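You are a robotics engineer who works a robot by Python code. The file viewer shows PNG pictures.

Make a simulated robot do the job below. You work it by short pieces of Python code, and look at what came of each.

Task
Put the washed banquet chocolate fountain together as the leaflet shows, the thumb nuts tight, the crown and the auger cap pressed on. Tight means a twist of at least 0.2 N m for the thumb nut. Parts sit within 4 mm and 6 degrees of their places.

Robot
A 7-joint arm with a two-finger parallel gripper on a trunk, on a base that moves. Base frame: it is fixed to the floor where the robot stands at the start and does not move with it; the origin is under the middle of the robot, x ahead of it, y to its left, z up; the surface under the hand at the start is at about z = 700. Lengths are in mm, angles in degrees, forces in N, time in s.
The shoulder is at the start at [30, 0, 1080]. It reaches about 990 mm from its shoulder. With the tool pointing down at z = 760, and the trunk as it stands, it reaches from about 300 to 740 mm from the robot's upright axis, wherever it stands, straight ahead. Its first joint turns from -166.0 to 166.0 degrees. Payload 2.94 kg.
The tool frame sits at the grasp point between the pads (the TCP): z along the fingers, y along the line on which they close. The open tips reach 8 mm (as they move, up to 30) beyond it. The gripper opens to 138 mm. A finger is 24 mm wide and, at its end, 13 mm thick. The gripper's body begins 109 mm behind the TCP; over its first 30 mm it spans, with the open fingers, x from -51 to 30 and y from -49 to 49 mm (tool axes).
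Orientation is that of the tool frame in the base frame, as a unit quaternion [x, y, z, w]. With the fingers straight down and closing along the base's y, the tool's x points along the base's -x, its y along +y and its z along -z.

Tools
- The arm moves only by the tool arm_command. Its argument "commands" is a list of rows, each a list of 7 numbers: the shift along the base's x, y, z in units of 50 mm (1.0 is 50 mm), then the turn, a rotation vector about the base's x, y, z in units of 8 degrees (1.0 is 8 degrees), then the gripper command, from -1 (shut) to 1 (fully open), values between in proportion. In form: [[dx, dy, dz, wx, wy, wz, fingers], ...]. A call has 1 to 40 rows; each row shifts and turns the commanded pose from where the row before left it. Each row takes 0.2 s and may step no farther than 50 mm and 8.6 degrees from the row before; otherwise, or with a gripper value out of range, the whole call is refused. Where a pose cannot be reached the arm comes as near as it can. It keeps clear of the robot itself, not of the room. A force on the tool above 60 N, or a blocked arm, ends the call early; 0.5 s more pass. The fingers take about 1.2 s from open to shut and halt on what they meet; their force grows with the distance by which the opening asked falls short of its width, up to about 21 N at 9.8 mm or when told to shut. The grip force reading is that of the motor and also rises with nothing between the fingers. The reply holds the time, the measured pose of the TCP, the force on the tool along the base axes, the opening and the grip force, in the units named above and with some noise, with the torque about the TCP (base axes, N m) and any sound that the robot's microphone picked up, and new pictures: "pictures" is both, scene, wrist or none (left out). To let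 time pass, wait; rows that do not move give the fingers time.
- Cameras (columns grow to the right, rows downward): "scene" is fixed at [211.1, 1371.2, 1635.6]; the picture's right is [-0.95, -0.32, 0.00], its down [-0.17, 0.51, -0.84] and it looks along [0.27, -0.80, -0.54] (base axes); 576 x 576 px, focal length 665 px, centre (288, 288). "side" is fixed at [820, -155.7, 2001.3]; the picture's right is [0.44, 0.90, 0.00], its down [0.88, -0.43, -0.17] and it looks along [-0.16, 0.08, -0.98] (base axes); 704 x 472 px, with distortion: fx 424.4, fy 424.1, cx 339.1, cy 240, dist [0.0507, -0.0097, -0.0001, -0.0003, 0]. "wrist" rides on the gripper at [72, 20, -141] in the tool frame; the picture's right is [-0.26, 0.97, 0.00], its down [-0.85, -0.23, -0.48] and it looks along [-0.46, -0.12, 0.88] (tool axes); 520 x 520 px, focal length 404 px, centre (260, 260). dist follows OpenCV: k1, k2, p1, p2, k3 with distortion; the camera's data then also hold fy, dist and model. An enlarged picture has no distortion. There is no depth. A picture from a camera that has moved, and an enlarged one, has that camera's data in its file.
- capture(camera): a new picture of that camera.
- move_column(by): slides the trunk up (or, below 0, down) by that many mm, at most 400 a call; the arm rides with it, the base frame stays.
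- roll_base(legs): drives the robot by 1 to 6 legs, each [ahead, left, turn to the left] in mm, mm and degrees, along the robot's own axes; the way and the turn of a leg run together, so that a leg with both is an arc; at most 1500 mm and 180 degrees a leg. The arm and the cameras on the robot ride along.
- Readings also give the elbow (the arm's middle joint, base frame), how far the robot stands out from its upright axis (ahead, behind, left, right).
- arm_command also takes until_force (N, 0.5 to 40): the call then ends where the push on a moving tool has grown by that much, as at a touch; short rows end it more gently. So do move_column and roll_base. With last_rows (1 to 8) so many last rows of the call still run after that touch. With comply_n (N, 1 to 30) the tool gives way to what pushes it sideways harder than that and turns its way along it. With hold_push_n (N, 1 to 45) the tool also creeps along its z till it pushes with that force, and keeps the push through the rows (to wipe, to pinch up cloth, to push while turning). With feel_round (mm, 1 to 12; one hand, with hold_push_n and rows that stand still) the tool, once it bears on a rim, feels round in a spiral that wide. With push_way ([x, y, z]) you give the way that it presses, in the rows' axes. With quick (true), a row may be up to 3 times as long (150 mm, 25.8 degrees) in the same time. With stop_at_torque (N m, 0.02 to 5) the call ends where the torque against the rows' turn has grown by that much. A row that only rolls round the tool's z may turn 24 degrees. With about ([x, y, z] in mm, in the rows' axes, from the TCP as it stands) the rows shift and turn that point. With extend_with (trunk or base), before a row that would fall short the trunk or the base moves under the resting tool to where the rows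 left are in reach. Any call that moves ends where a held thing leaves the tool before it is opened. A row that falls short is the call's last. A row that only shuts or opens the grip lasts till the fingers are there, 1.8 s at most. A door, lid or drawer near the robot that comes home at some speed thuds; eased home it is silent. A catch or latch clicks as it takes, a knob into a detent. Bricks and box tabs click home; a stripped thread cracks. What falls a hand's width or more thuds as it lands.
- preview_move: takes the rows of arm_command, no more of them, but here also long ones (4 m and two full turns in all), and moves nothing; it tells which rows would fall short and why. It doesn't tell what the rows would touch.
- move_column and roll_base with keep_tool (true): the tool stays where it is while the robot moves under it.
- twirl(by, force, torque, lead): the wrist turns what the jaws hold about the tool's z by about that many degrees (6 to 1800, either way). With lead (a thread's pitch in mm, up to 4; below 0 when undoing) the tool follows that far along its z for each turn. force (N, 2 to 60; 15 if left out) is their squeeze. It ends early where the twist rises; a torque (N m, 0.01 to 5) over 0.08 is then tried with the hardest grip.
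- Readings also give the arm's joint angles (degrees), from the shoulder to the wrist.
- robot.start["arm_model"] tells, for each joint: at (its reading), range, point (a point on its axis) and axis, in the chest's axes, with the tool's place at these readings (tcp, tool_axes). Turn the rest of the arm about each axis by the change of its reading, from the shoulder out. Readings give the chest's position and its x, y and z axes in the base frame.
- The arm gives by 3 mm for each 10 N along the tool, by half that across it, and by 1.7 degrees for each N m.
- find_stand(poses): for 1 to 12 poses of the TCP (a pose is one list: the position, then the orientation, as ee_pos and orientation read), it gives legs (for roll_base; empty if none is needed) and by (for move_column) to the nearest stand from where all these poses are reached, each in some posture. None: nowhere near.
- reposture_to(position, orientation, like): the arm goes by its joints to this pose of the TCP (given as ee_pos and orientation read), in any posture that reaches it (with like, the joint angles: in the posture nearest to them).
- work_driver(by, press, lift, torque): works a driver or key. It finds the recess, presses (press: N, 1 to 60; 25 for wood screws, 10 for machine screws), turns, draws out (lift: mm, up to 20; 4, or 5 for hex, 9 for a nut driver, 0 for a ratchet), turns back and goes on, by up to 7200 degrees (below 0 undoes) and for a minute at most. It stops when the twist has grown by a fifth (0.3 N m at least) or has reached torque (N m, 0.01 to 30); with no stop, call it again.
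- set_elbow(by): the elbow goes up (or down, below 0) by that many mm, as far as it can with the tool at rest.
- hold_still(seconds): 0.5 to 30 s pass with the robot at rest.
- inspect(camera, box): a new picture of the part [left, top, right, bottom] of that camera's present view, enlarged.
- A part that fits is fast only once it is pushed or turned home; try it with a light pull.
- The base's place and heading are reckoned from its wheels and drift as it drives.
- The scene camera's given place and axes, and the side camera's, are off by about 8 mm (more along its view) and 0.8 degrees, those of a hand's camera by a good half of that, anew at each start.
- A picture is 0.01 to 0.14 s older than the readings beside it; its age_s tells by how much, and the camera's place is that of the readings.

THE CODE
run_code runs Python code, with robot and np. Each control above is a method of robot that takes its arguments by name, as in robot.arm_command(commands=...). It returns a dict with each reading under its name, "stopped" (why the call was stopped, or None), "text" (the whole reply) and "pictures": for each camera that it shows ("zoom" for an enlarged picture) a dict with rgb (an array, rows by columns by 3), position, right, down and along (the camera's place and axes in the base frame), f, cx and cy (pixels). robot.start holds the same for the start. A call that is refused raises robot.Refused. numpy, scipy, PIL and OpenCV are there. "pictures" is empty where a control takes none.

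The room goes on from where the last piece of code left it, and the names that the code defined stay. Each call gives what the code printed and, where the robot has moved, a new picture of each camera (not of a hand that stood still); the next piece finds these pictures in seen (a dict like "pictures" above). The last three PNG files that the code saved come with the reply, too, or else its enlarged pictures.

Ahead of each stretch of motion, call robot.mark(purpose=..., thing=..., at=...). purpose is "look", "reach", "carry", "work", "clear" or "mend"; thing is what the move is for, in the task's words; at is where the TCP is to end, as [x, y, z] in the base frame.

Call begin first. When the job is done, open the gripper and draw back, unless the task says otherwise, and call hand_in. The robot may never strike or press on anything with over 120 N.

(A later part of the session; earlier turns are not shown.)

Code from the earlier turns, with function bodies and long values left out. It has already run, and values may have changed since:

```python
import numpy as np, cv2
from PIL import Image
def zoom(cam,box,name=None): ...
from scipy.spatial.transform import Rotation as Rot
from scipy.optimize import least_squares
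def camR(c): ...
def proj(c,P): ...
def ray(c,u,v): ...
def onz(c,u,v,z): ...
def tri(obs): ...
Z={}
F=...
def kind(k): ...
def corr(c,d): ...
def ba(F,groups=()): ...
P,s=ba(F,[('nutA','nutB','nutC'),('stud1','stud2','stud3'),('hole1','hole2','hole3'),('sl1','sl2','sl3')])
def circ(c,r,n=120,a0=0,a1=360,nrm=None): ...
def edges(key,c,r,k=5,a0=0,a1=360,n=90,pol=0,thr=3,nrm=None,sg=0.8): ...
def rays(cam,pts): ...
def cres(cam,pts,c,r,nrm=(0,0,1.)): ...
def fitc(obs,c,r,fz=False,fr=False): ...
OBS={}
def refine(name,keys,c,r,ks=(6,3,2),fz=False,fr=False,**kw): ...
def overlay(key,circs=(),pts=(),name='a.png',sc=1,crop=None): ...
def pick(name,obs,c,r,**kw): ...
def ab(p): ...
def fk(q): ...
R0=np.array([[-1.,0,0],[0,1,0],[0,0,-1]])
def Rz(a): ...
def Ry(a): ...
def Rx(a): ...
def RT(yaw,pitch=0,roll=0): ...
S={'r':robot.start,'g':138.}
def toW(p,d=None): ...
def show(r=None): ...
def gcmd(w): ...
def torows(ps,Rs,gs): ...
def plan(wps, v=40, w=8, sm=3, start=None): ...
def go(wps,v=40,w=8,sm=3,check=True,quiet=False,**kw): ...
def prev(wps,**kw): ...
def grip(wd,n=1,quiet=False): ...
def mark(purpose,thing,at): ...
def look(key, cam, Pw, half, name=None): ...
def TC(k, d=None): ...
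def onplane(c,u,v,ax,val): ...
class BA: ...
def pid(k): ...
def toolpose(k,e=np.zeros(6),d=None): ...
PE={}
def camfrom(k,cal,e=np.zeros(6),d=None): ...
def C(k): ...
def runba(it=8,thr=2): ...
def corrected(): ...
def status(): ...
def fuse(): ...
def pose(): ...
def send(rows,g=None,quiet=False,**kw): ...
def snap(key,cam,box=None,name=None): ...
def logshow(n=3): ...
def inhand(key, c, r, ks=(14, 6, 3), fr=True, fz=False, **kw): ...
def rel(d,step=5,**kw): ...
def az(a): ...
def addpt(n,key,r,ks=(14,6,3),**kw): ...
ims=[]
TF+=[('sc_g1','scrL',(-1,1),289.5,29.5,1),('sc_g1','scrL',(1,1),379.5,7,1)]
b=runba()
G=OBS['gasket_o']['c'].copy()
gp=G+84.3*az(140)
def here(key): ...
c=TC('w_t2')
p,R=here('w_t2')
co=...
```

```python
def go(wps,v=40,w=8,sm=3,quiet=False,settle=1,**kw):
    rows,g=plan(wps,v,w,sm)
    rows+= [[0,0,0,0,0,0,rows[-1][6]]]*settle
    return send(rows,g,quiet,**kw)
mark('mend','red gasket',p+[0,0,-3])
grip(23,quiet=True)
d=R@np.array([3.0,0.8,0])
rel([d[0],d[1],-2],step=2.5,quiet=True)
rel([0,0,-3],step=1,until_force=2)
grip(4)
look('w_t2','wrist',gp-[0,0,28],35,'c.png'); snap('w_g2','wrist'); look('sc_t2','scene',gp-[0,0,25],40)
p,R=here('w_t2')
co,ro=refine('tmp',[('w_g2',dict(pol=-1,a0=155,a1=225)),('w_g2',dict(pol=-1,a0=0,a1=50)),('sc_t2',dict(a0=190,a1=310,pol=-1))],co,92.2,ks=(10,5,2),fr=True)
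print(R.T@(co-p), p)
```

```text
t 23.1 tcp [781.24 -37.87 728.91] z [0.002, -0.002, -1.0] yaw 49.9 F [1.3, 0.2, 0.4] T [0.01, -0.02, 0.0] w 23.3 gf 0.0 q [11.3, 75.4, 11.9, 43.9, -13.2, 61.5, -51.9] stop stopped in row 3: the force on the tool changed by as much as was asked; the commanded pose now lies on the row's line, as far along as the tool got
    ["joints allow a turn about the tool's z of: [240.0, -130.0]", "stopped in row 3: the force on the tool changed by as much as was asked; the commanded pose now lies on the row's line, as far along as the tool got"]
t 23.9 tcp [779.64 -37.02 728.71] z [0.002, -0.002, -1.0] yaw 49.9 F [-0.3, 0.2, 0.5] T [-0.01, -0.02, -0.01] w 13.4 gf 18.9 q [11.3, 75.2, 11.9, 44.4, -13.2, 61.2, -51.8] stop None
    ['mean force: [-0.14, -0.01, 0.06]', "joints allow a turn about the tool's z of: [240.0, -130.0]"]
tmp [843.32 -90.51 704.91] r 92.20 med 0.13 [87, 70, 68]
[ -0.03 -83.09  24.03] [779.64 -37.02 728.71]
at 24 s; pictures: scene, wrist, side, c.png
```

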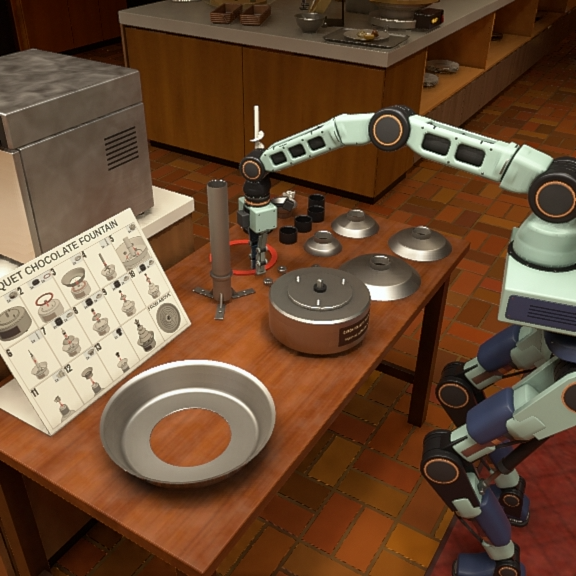

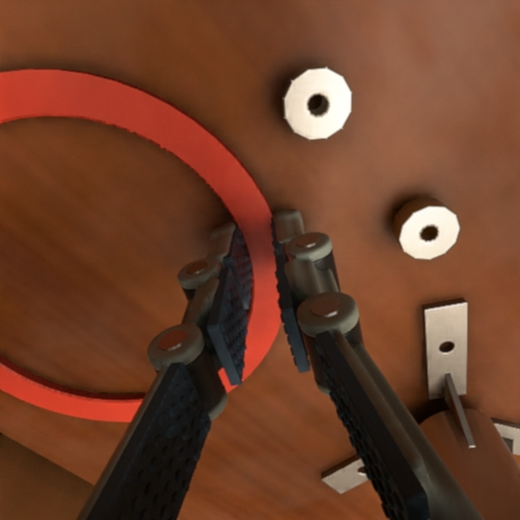

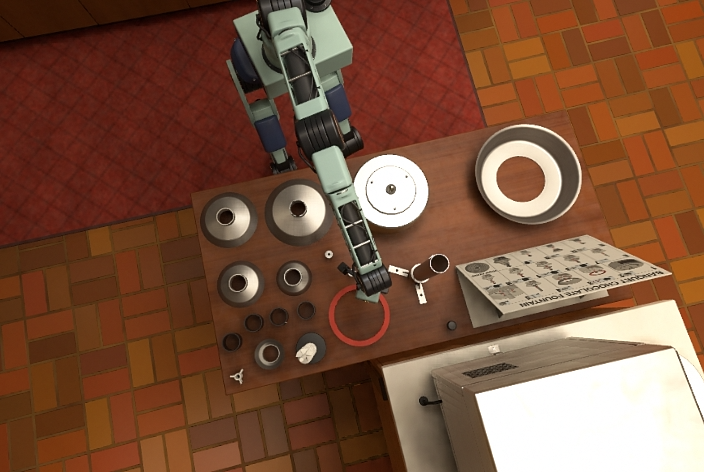

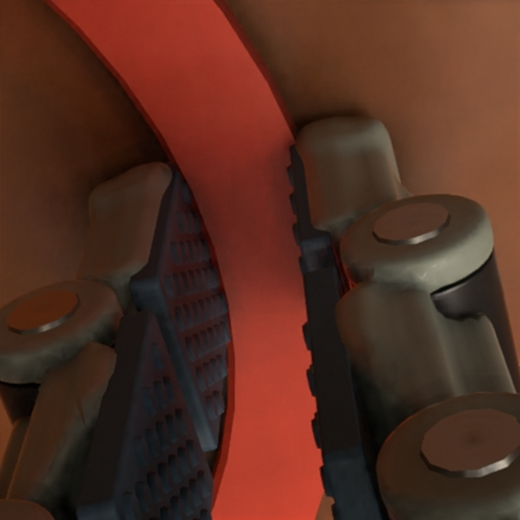

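```python
AX=np.array([*P['shaft'][:2],0.]); off=R@np.array([0,-83.1,0]); off[2]=0
tg=AX-off
mark('carry','red gasket',tg+[0,0,836])
go([(p+[0,0,30],RT(50),None,15),(p+[-60,15,135],None,None,32),(tg+[40,-45,885],None,None,35),(tg+[0,0,872],None,None,25)])
snap('w_g3','wrist',name='a.png'); look('sc_g3','scene',AX+[0,0,830],120,'b.png'); look('si_g3','side',AX+[0,0,830],120,'c.png')
```

```text
t 27.8 tcp [495.53 201.99 871.96] z [-0.005, 0.003, -1.0] yaw 50.4 F [-0.8, 1.3, -1.1] T [0.05, 0.02, -0.03] w 13.4 gf 18.8 q [-7.5, 24.5, 16.9, 117.7, -10.6, 39.4, -19.3] stop None
    ["joints allow a turn about the tool's z of: [250.0, -200.0]"]
at 28 s; pictures: scene, wrist, side, a.png, b.png, c.png
```

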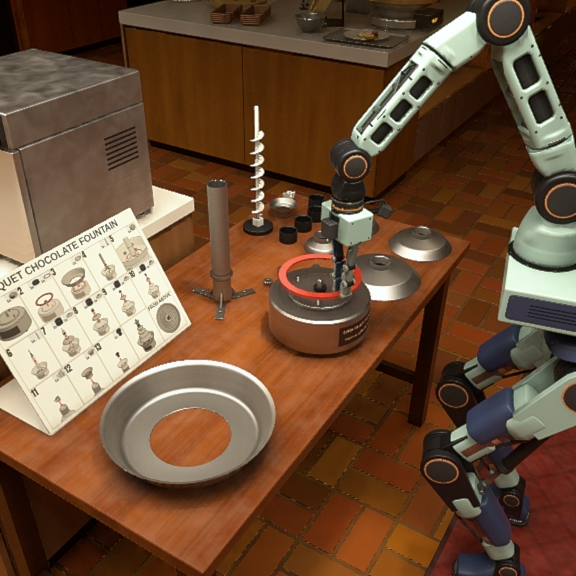

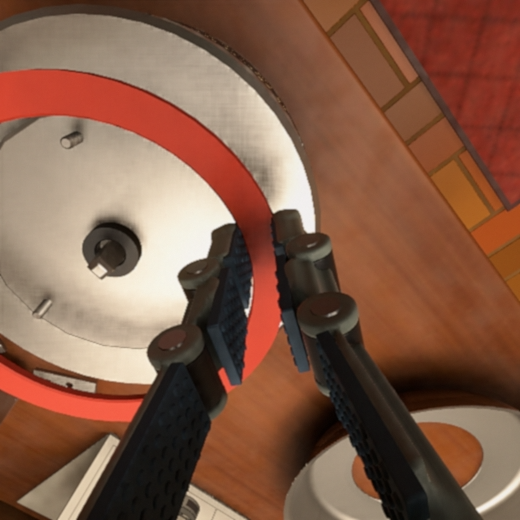

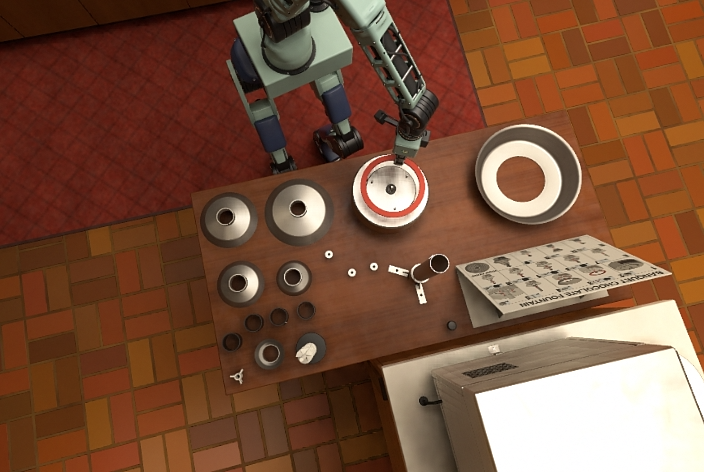

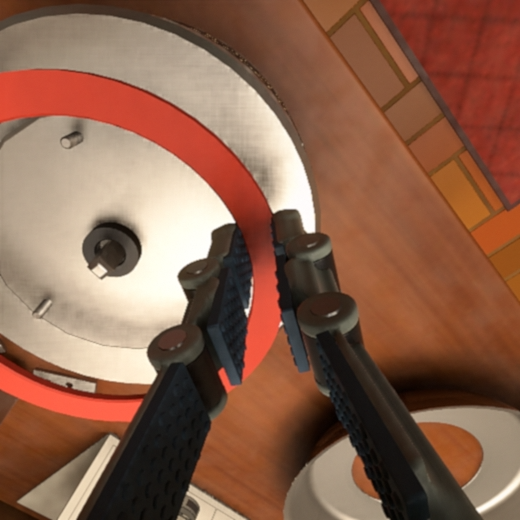

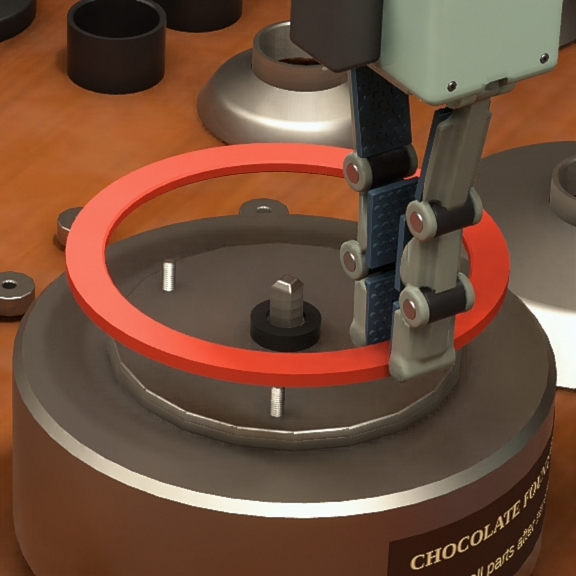

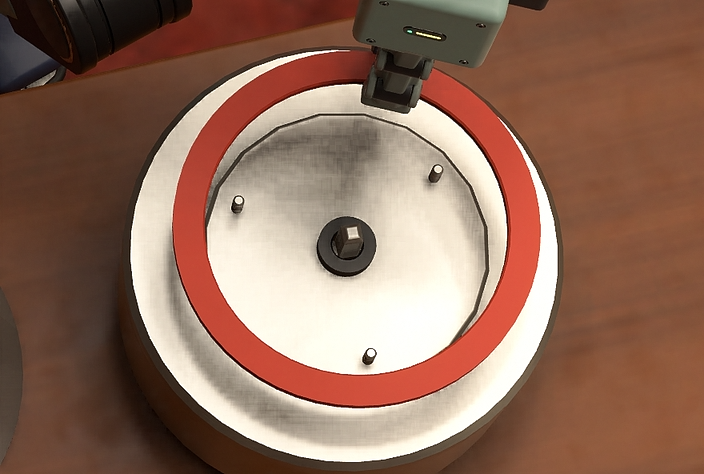

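```python
def refine3(keys,c,r,nrm=(0,0,1),ks=(8,4,2),fr=True,tsig=5.,quiet=False,**kw):
    c=np.array(c,float); t=np.array(nrm[:2],float)/nrm[2]
    for k in ks:
        obs=[]
        for key in keys:
            kk=dict(kw); dz=0; dr=0
            if isinstance(key,tuple): kk.update(key[1]); key=key[0]
            dz=kk.pop('dz',0); dr=kk.pop('dr',0); n=np.r_[t,1]/np.linalg.norm(np.r_[t,1])
            obs.append((C(key),edges(key,c+n*dz,r+dr,k=k,nrm=n,**kk),dz,dr))
        def f(x):
            n=np.r_[x[3:5],1]; n/=np.linalg.norm(n)
            return np.concatenate([cres(cam,pts,x[:3]+n*dz,(r if fr else x[5])+dr,n) for cam,pts,dz,dr in obs if len(pts)]+[np.degrees(x[3:5])/tsig,[1e-3*(x[5]-r)]])
        s=least_squares(f,np.r_[c,t,r],loss='cauchy',f_scale=.6,x_scale=[1,1,1,.01,.01,1]); c=s.x[:3]; t=s.x[3:5]; r=r if fr else s.x[5]
    n=np.r_[t,1]/np.linalg.norm(np.r_[t,1])
    if not quiet: print('circle',c,'r %.2f'%r,'tilt',np.degrees(t),'med %.2f'%np.median(abs(s.fun)),[len(o[1]) for o in obs])
    return c,r,n
p,R=pose(); c0=p+R@np.array([0,-83.1,24])
co,_,n=refine3([('si_g3',dict(a0=170,a1=290)),('si_g3',dict(a0=-20,a1=110,dr=-15.9)),('sc_g3',dict(a0=200,a1=380)),('sc_g3',dict(a0=10,a1=120,dr=-15.9))],c0,92.2,ks=(5,3,2))
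co2,_,n2=refine3([('w_g3',dict(a0=155,a1=225)),('w_g3',dict(a0=160,a1=230,dr=-15.9)),('w_g3',dict(a0=0,a1=50))],c0,92.2,ks=(5,3,2))
print(c0,AX)
overlay('si_g3',[(co,92.2,n),(co,76.3,n)],pts=[P['shaft'],P['stud1'],P['stud2'],P['stud3']],name='a.png'); overlay('sc_g3',[(co,92.2,n),(co,76.3,n)],pts=[P['shaft']],name='b.png'); overlay('w_g3',[(co2,92.2,n2)],pts=[P['shaft'],P['stud1'],P['stud2']],name='c.png')
```

```text
circle [558.81 148.15 845.98] r 92.20 tilt [ 0.59 -0.03] med 0.31 [87, 87, 72, 90]
circle [558.29 149.99 848.87] r 92.20 tilt [0.91 0.07] med 0.31 [85, 87, 70]
[559.41 149.05 847.5 ] [557.69 149.14   0.  ]
at 28 s; pictures: a.png, b.png, c.png
```

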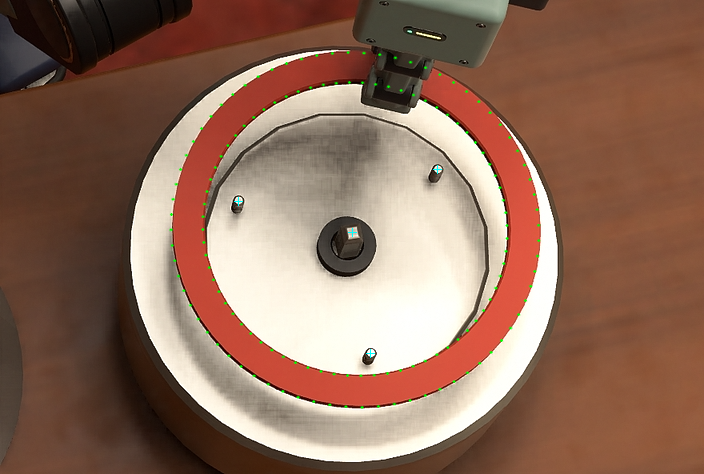

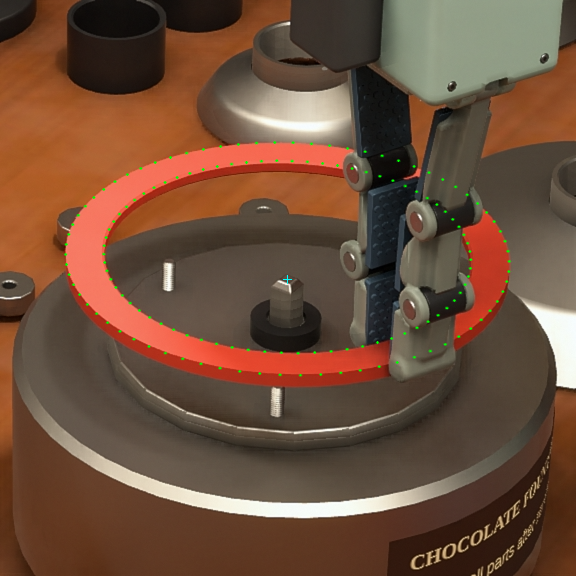

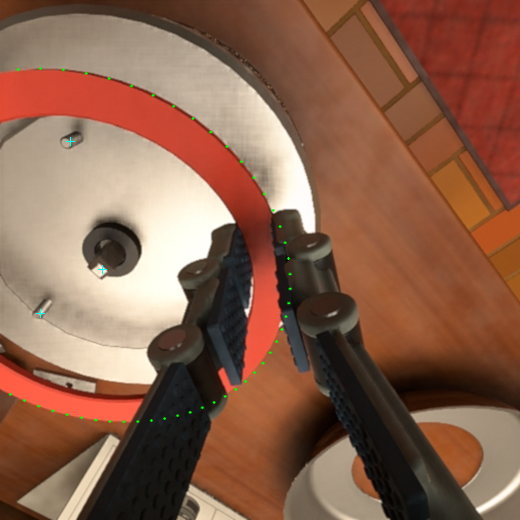

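```python
p,R=pose()
go([(p+[-0.9,0.3,-30],RT(50))],v=15,sm=2,settle=0,quiet=True)
rel([0,0,-10],step=3,until_force=2)
look('sc_t','scene',AX+[0,0,810],120,'b.png'); look('si_t','side',AX+[0,0,810],120,'c.png')
p,R=pose()
co,_,n=refine3([('si_t',dict(a0=170,a1=290)),('si_t',dict(a0=-20,a1=110,dr=-15.9)),('sc_t',dict(a0=200,a1=380)),('sc_t',dict(a0=10,a1=120,dr=-15.9))],p+R@np.array([0,-83.1,25]),92.2,ks=(5,3,2))
```

```text
t 30.3 tcp [494.77 202.45 835.88] z [0.002, -0.001, -1.0] yaw 49.9 F [0.6, -0.4, 0.6] T [0.02, 0.0, 0.03] w 13.4 gf 19.2 q [-9.5, 28.6, 14.9, 118.9, -13.0, 33.9, -16.5] stop stopped in row 4: the force on the tool changed by as much as was asked; the commanded pose now lies on the row's line, as far along as the tool got
    ["joints allow a turn about the tool's z of: [250.0, -200.0]", "stopped in row 4: the force on the tool changed by as much as was asked; the commanded pose now lies on the row's line, as far along as the tool got"]
circle [557.11 148.99 811.45] r 92.20 tilt [0.16 0.12] med 0.25 [89, 74, 72, 90]
at 30 s; pictures: scene, wrist, side, b.png, c.png
```

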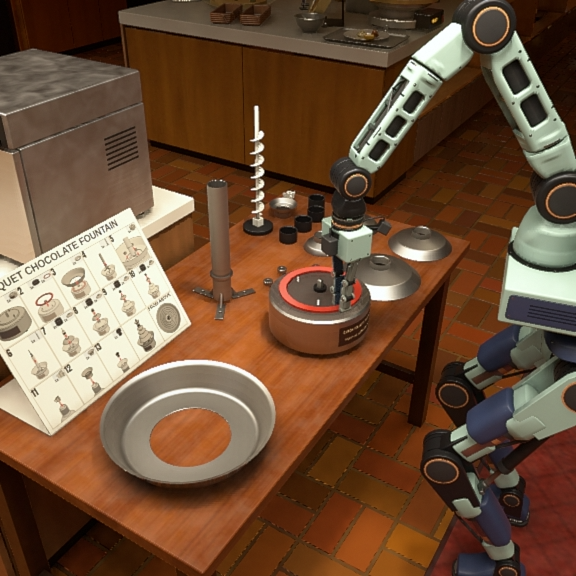

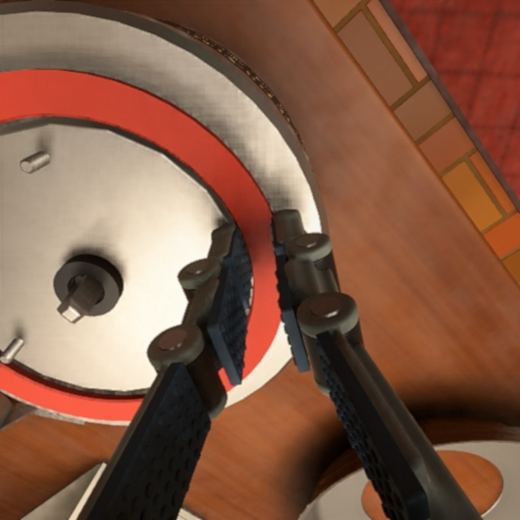

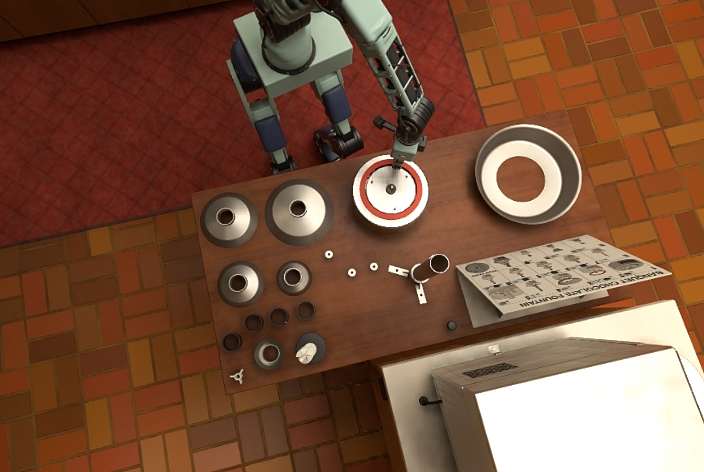

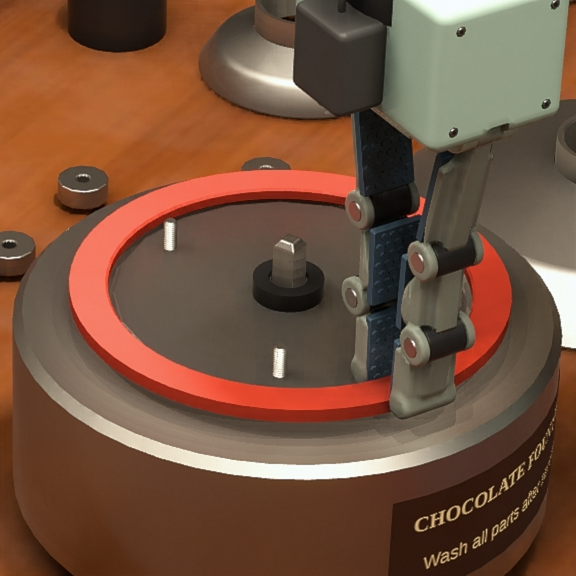

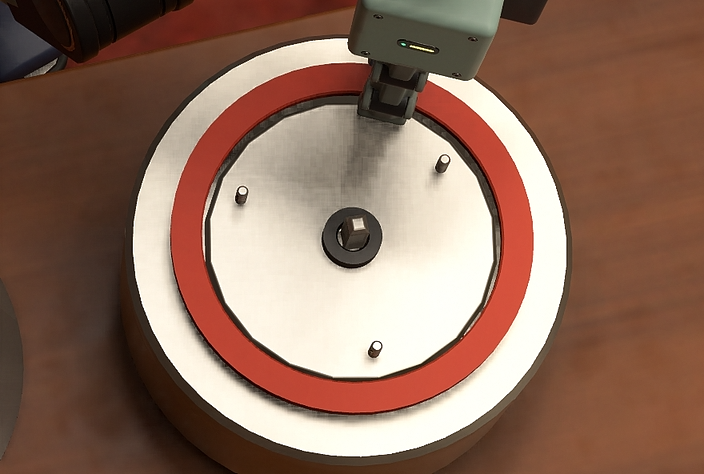

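```python
p,R=pose()
mark('clear','red gasket',p+[0,0,60])
grip(26,quiet=True)
go([(p+[0,0,60],None,34)],v=25,sm=2,settle=0)
look('sc_t','scene',AX+[0,0,810],120,'a.png'); look('si_t','side',AX+[0,0,810],120)
co,_,n=refine3([('si_t',dict(a0=170,a1=290)),('si_t',dict(a0=-20,a1=110,dr=-15.9)),('sc_t',dict(a0=200,a1=380)),('sc_t',dict(a0=10,a1=120,dr=-15.9))],AX+[0,0,804],92.2,ks=(5,3,2))
B=OBS['bowlrim']['c'].copy(); print(B,OBS['bowlrim']['r'],OBS['bowlhole']['c'])
look('sc_b1','scene',B+az(160)*140+[0,0,-25],55,'b.png'); look('si_b1','side',B+az(80)*140+[0,0,-25],55,'c.png')
```

```text
t 32.6 tcp [494.71 202.64 895.  ] z [0.005, -0.001, -1.0] yaw 49.9 F [0.2, 0.5, -0.8] T [0.02, 0.04, 0.0] w 34.4 gf 0.1 q [-7.3, 21.5, 17.3, 117.4, -9.6, 42.2, -19.3] stop None
    ["joints allow a turn about the tool's z of: [250.0, -200.0]"]
circle [556.96 148.93 803.99] r 92.20 tilt [0.15 0.27] med 0.32 [90, 75, 77, 90]
[684.47 563.28 754.5 ] 160.56549193236256 [684.56 563.51 700.88]
at 33 s; pictures: scene, wrist, side, a.png, b.png, c.png
```

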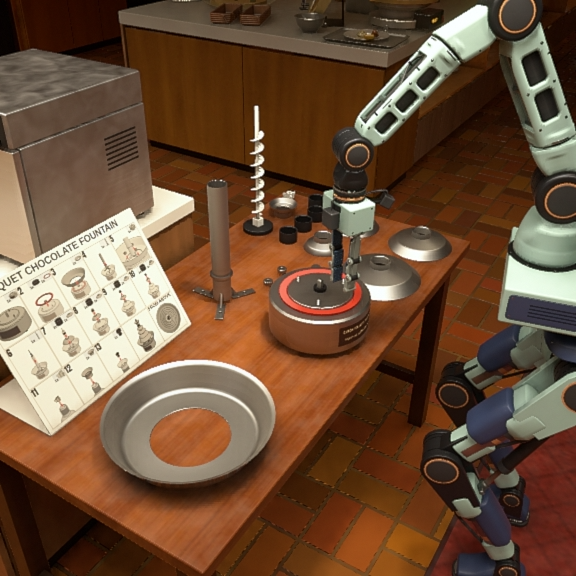

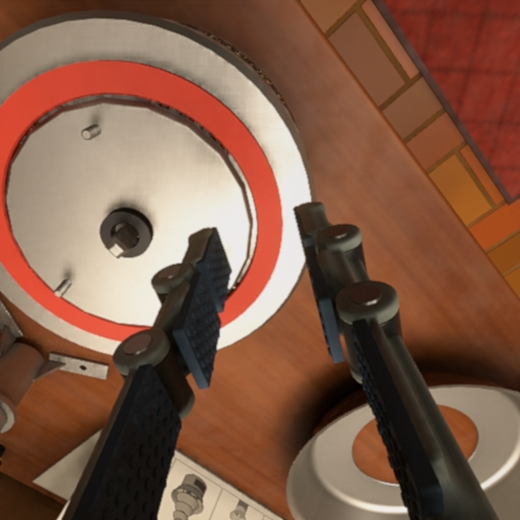

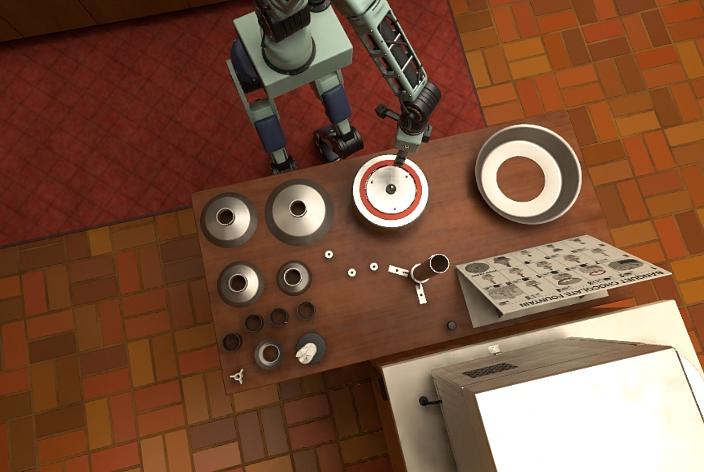

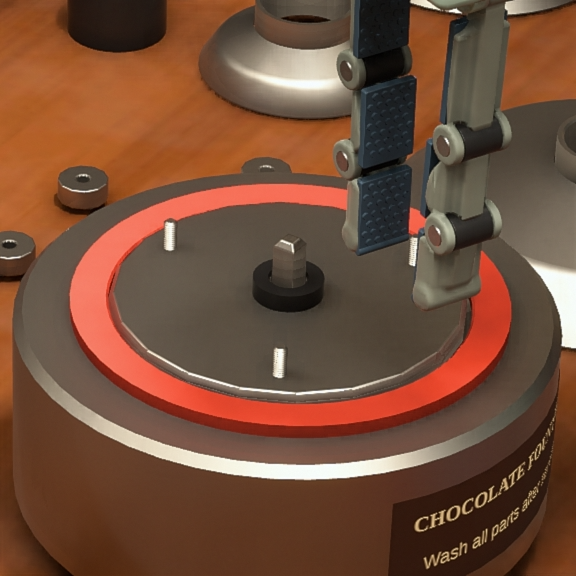

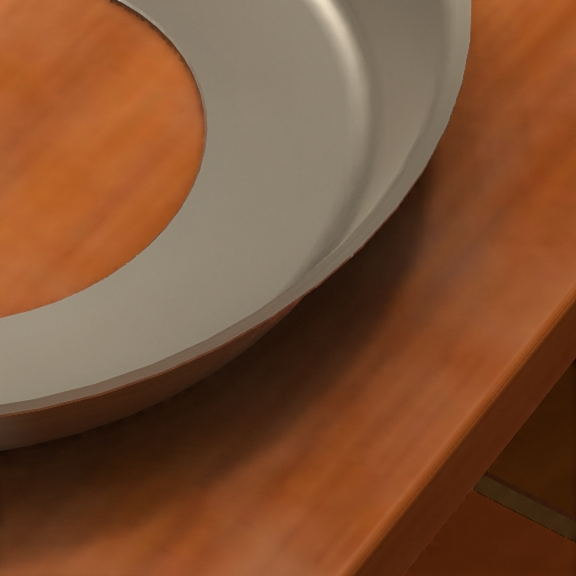

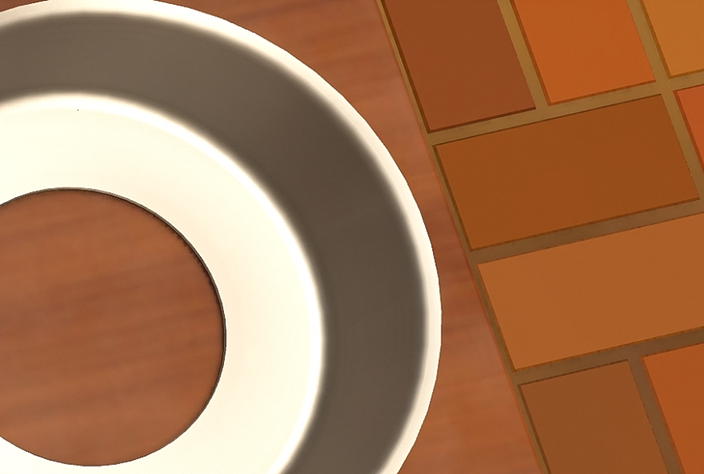

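```python
c=C('si_b1')
for uv,z in [((324,335),704),((425,320),752.5),((441,320),754.5)]:
    q=onz(c,*uv,z); print(np.linalg.norm((q-B)[:2]),z)
def RB(a,th): return Rz(a+90)@Rx(th)@R0     # grasp on the rim at azimuth a
aB=-105; Rb=RB(aB,35.5); gb=np.array([B[0],B[1],0])+147.3*az(aB)+[0,0,740.3]
print(Rb[:,2],gb)
mark('reach','bowl',gb)
pre=gb-Rb[:,2]*60
wp=[(pre-Rb[:,2]*35+[-10,-10,10],RB(aB+5,32),24),(pre,Rb,20,20)]
prev(wp+[(gb,None,None)])
go(wp)
snap('w_b1','wrist'); look('w_b2','wrist',gb,60,'a.png'); look('sc_b2','scene',gb,90,'b.png')
```

```text
127.13736629192371 704
153.330396155738 752.5
160.3298107460185 754.5
[ 0.15  0.56 -0.81] [646.35 421.   740.3 ]
15 rows: every row is in reach
t 35.5 tcp [637.39 386.55 788.6 ] z [0.149, 0.561, -0.814] yaw -14.9 F [-0.3, -0.3, 0.2] T [0.0, -0.02, 0.0] w 20.2 gf 0.1 q [-1.4, 54.7, 27.3, 94.8, 29.6, 17.3, 2.1] stop None
    ["joints allow a turn about the tool's z of: [200.0, -250.0]"]
at 36 s; pictures: scene, wrist, side, a.png, b.png
```

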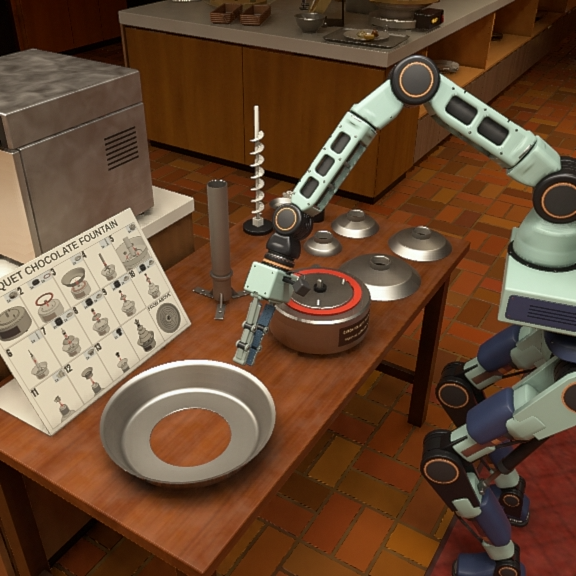

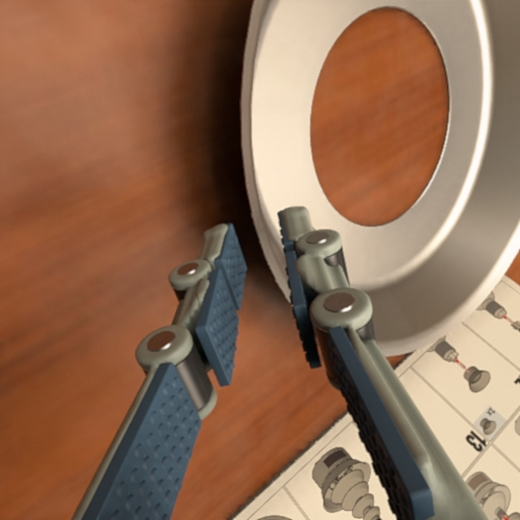

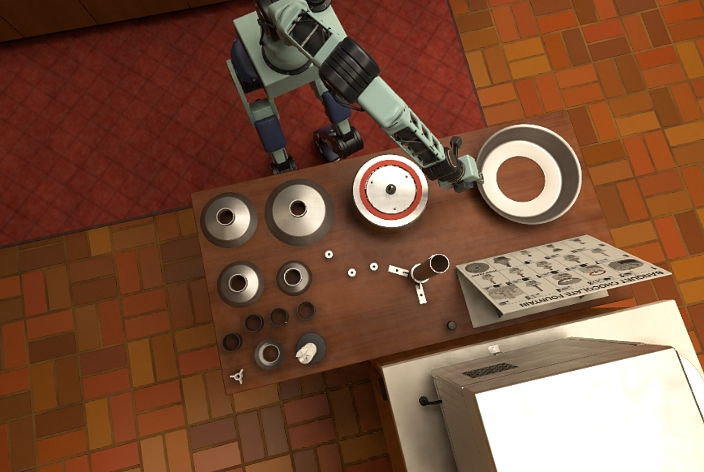

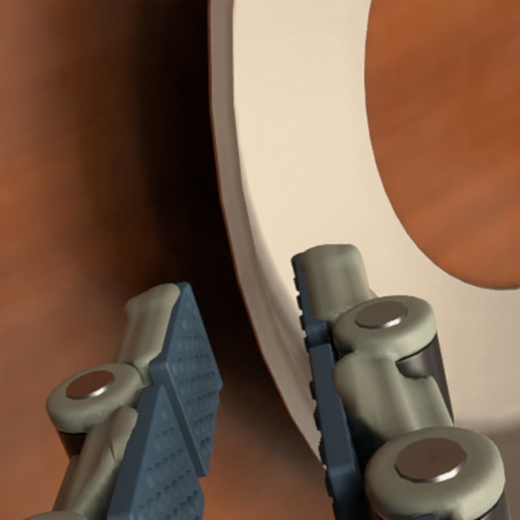

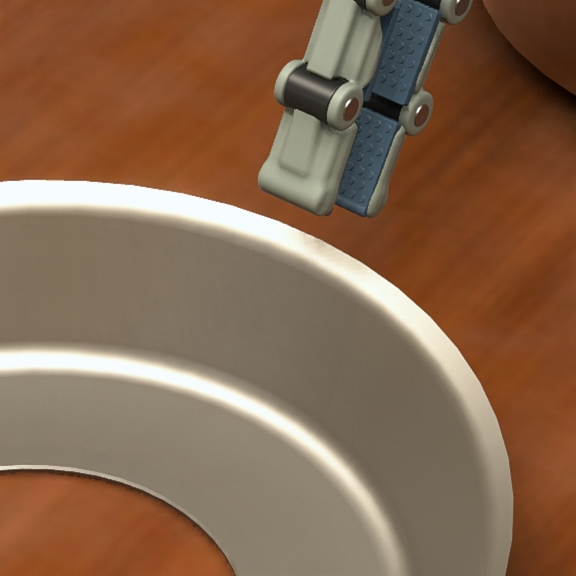

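```python
cc,rr=refine('tmp',[('w_b1',dict(pol=1))],OBS['bowlhole']['c'],76.6,ks=(6,3,2),fz=True,fr=True); OBS['bowlhole']['obs']+=OBS['tmp']['obs']
cc2,rr=refine('tmp',[('w_b1',dict(pol=-1,a0=-200,a1=-110))],B,160.5,ks=(6,3,2),fz=True,fr=True); OBS['bowlrim']['obs']+=OBS['tmp']['obs']
Bc=np.array([cc[0],cc[1],0]); Rb=RB(aB,31.5); gb=Bc+147.6*az(aB)+[0,0,739.3]
go([(gb-Rb[:,2]*46,Rb,20,15),(gb-Rb[:,2]*8,Rb,20,18),(gb,Rb,20,6)],sm=2)
if np.linalg.norm(S['r']['contact_force'])<4: grip(0,2)
snap('w_b3','wrist'); look('w_b4','wrist',gb,45,'a.png'); snap('sc_b3','scene',[90,330,290,530],'b.png'); snap('si_b3','side',[430,110,600,235])
c1,_,n=refine3([('sc_b3',dict(pol=-1)),('si_b3',dict(pol=-1))],B,160.5)
```

```text
tmp [685.47 562.12 700.88] r 76.60 med 0.41 [90]
tmp [685.01 562.   754.5 ] r 160.50 med 0.15 [30]
t 37.0 tcp [647.14 421.3  740.32] z [0.135, 0.51, -0.85] yaw -15.3 F [0.2, -0.5, 0.1] T [-0.03, -0.02, 0.01] w 20.2 gf 0.1 q [-11.8, 60.9, 19.9, 85.5, 28.3, 18.7, 8.5] stop None
    ["joints allow a turn about the tool's z of: [190.0, -250.0]"]
t 38.2 tcp [647.57 420.65 739.8 ] z [0.136, 0.508, -0.851] yaw -14.3 F [0.3, -0.4, 0.1] T [-0.01, -0.24, 0.25] w 6.5 gf 20.8 q [-11.8, 61.0, 19.9, 85.4, 27.9, 18.6, 7.9] stop None
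    ['mean force: [-0.91, 0.04, 0.13]', "joints allow a turn about the tool's z of: [190.0, -250.0]"]
circle [685.6  563.4  754.58] r 160.50 tilt [-0.03  0.08] med 0.12 [88, 85]
at 38 s; pictures: scene, wrist, side, a.png, b.png
```

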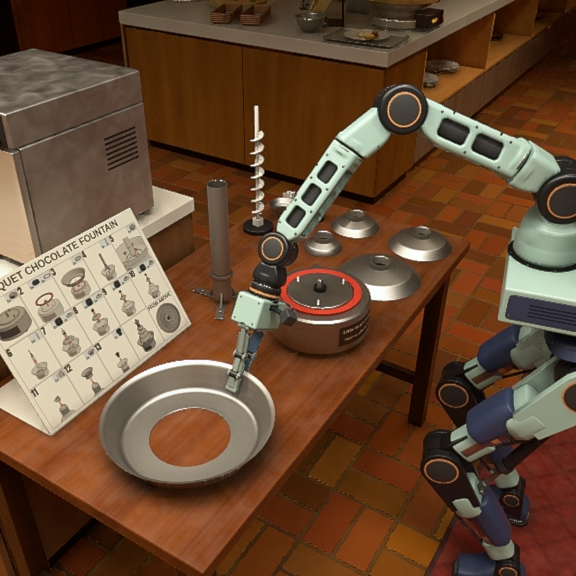

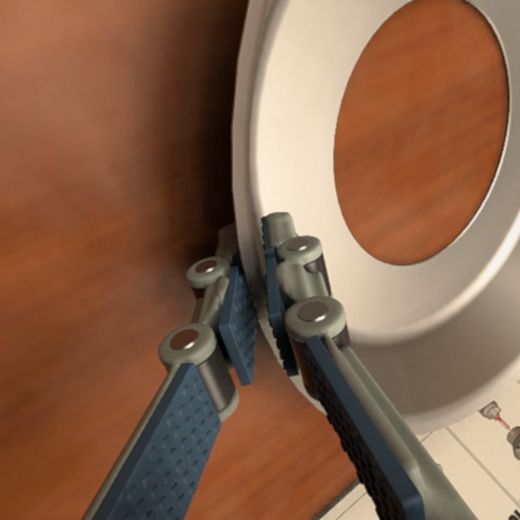

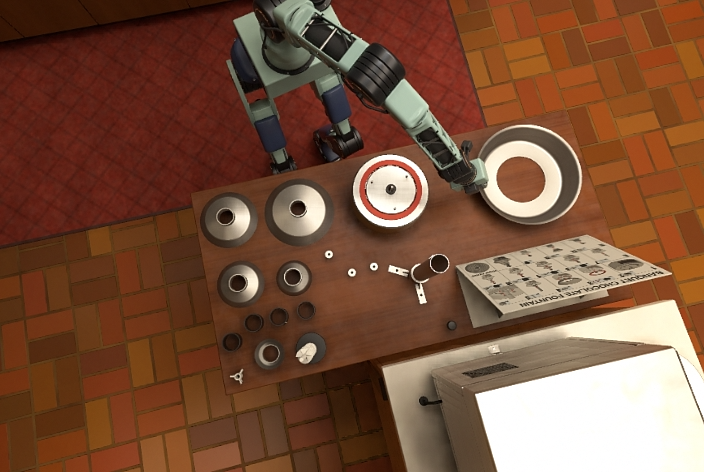

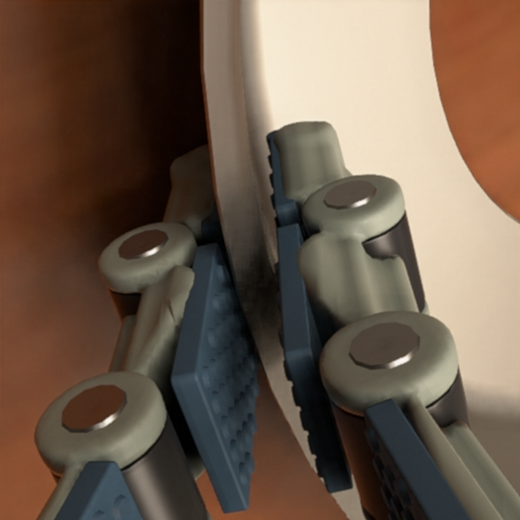

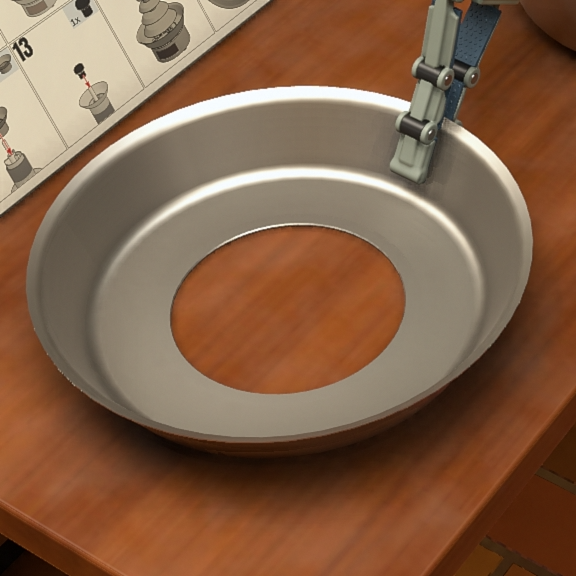

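```python
p,R=pose(); hold0=(R.T@(c1-p))
mark('carry','bowl',AX+147.6*az(aB)+[0,0,843])
go([(p+[0,0,40],None)],v=10,sm=2,settle=2)
snap('w_b3','wrist'); snap('sc_b3','scene',[85,315,290,520],'a.png'); snap('si_b3','side',[430,105,610,235],'b.png')
```

```text
t 40.0 tcp [647.68 420.33 779.35] z [0.137, 0.507, -0.851] yaw -15.1 F [0.3, -0.1, -5.7] T [-0.8, 0.27, -0.03] w 9.8 gf 21.0 q [-12.5, 55.7, 18.6, 87.3, 28.2, 21.4, 10.8] stop None
    ['mean force: [-0.05, -0.11, -5.37]', "joints allow a turn about the tool's z of: [190.0, -250.0]"]
at 40 s; pictures: scene, wrist, side, a.png, b.png
```

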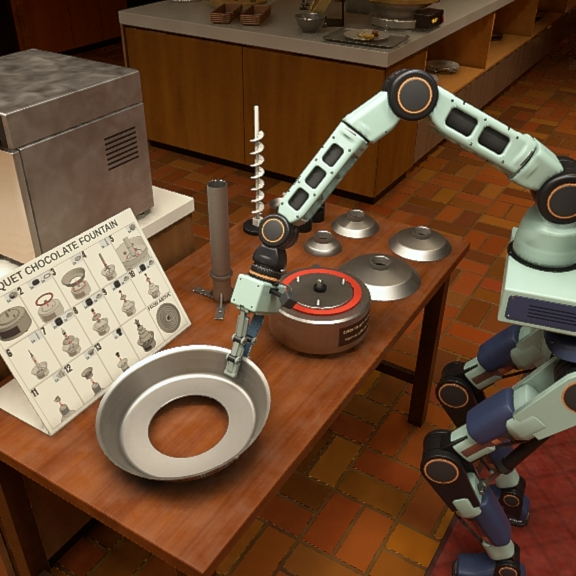

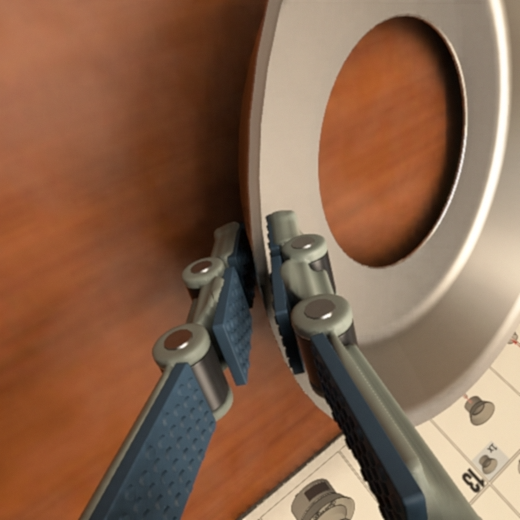

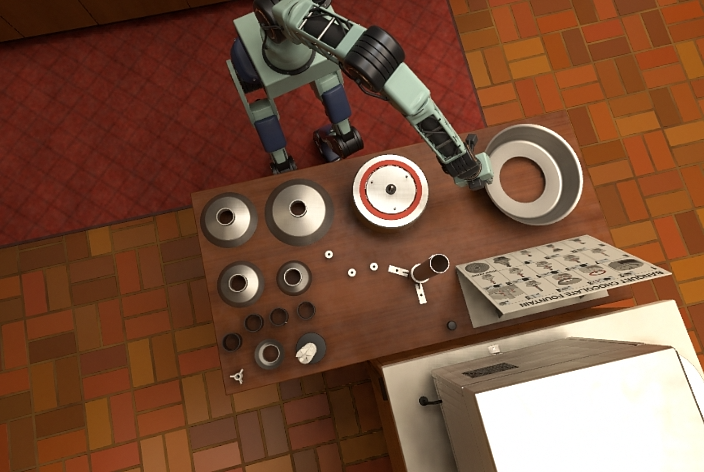

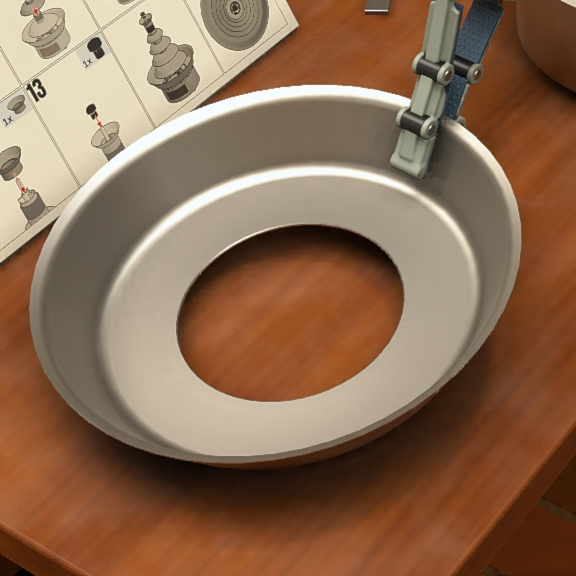

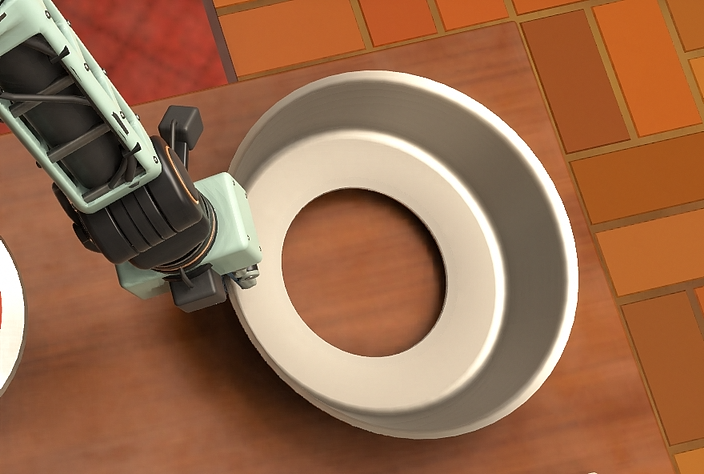

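```python
def pick3(obs,c,r,nrm=(0,0,1)):
    obs=[(C(k),np.array(p,float)) for k,p in obs]
    s=least_squares(lambda x:np.concatenate([cres(cam,pts,x[:3],r,np.r_[x[3:5],1]) for cam,pts in obs]),np.r_[c,np.array(nrm[:2])/nrm[2]],x_scale=[1,1,1,.01,.01])
    return s.x[:3],np.r_[s.x[3:5],1]
c0,n0=pick3([('sc_b3',[(30,320),(521,240),(325,85),(240,463),(120,150)]),('si_b3',[(578,270),(375,70),(420,439),(270,368)])],B+[0,0,20],160.5)
c1,_,n=refine3([('sc_b3',dict(pol=-1)),('si_b3',dict(pol=-1,a0=-80,a1=220))],c0,160.5,n0,tsig=100)
ch,_,nh=refine3([('sc_b3',{}),('si_b3',{}),('w_b3',{})],c1-n*53.6,76.6,n,tsig=100)
low=circ(c1-n*54.5,127,72,nrm=n); print('lowest floor point',low[low[:,2].argmin()])
p,R=pose(); print(R.T@(c1-p),hold0,R.T@n)
```

```text
circle [693.64 563.24 775.34] r 160.50 tilt [3.02 6.86] med 0.14 [89, 90]
circle [691.07 556.41 722.14] r 76.60 tilt [3.27 7.34] med 0.21 [66, 90, 76]
lowest floor point [744.4  670.71 704.83]
[ -7.1  125.49  82.17] [ -1.21 133.42  65.11] [-0.02  0.63 -0.78]
at 40 s; pictures: none, as the robot has not moved
```

```python
def level(n): 
    a=np.cross(n,[0,0,1.]); s=np.linalg.norm(a); return Rot.from_rotvec(a/s*np.arcsin(s)).as_matrix() if s>1e-9 else np.eye(3)
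nn=(n+nh)/2; nn/=np.linalg.norm(nn)
p,R=pose(); hb=R.T@(ch-p); nb=R.T@nn
Rl=level(nn)@R
tg=AX+[0,0,856]-Rl@hb; print(tg,Rl[:,2])
wp=[(np.r_[p[:2]+[-3,-10],p[2]+50],Rl,None,12),(np.r_[p[:2]+[-20,-65],tg[2]+12],None,None,18),(tg+[12,40,12],None,None,22),(tg,None,None,12)]
prev(wp,w=3,sm=4)
go(wp,w=3,sm=4,settle=2)
snap('w_b5','wrist',name='c.png'); look('sc_b5','scene',AX+[0,0,860],180,'a.png'); look('si_b5','side',AX+[0,0,860],180,'b.png')
```

```text
[511.71   7.21 893.62] [ 0.18  0.61 -0.77]
31 rows: every row is in reach
t 46.9 tcp [511.99   7.79 894.73] z [0.18, 0.604, -0.777] yaw -14.5 F [0.7, -0.1, -5.4] T [-0.78, 0.24, -0.05] w 12.0 gf 20.9 q [59.7, 32.0, 35.8, 120.7, 29.7, 44.2, -35.8] stop None
    ['mean force: [0.26, 0.39, -6.03]', "joints allow a turn about the tool's z of: [230.0, -220.0]"]
at 47 s; pictures: scene, wrist, side, c.png, a.png, b.png
```

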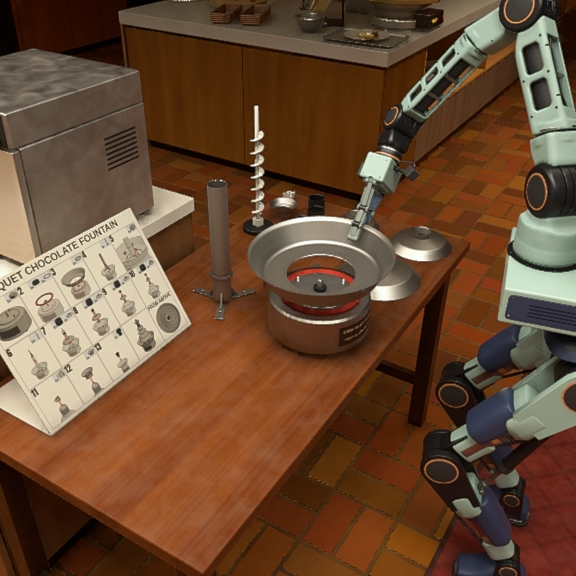

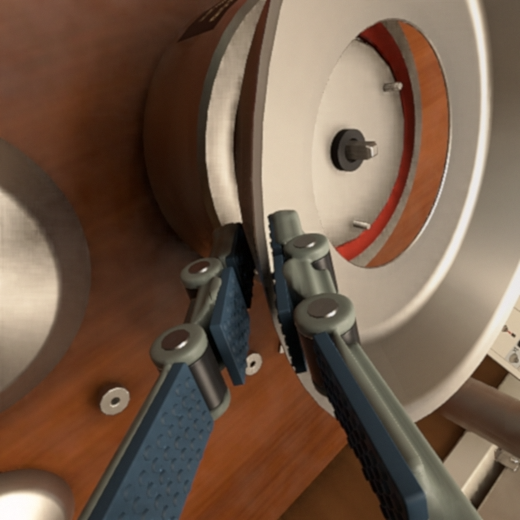

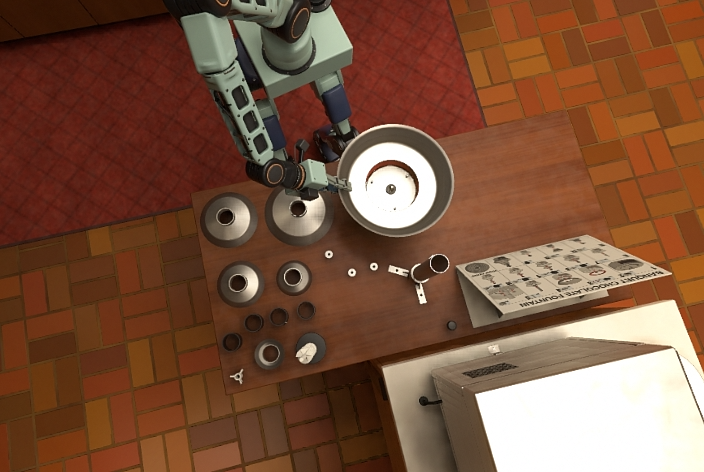

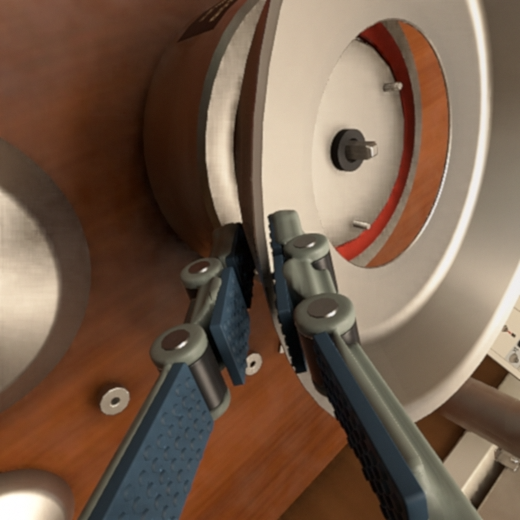

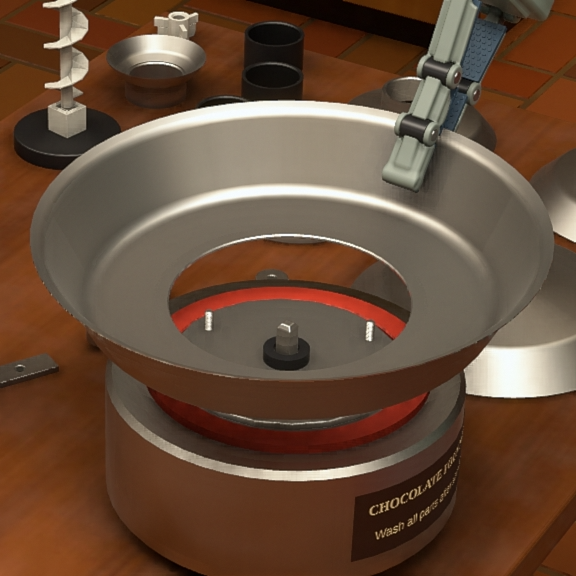

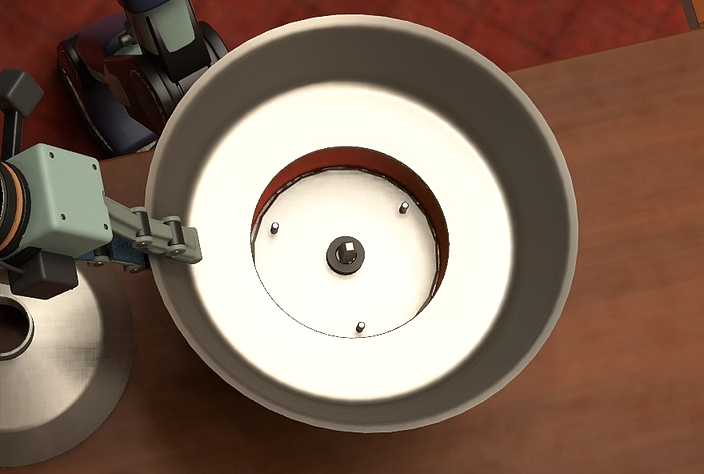

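```python
c0,n0=pick3([('sc_b5',[(31,235),(553,235),(295,100),(290,381),(100,137)]),('si_b5',[(578,225),(360,14),(365,432),(146,205)])],AX+[0,0,905],160.5)
c1,_,n=refine3([('sc_b5',{}),('si_b5',{})],c0,160.5,n0,tsig=100,ks=(4,2))
ch,_,nh=refine3([('sc_b5',dict(a0=170,a1=400)),('si_b5',dict(pol=1))],c1-n*53.6,76.6,n,tsig=100,ks=(4,2))
print(c1-n*53.6)
chw,_,nhw=refine3([('w_b5',dict(a0=-30,a1=190))],ch,76.6,n,tsig=100,ks=(4,2))
overlay('sc_b5',[(c1,160.5,n),(ch,76.6,nh)],name='a.png'); overlay('si_b5',[(c1,160.5,n),(ch,76.6,nh)],pts=[P['shaft']],name='b.png')
```

```text
circle [558.49 149.58 902.66] r 160.50 tilt [0.73 2.66] med 0.17 [88, 89]
circle [557.9  146.98 849.18] r 76.60 tilt [1.06 1.57] med 0.28 [88, 90]
[557.8  147.09 849.12]
circle [558.77 146.45 849.66] r 76.60 tilt [1.13 2.51] med 0.17 [90]
at 47 s; pictures: a.png, b.png
```

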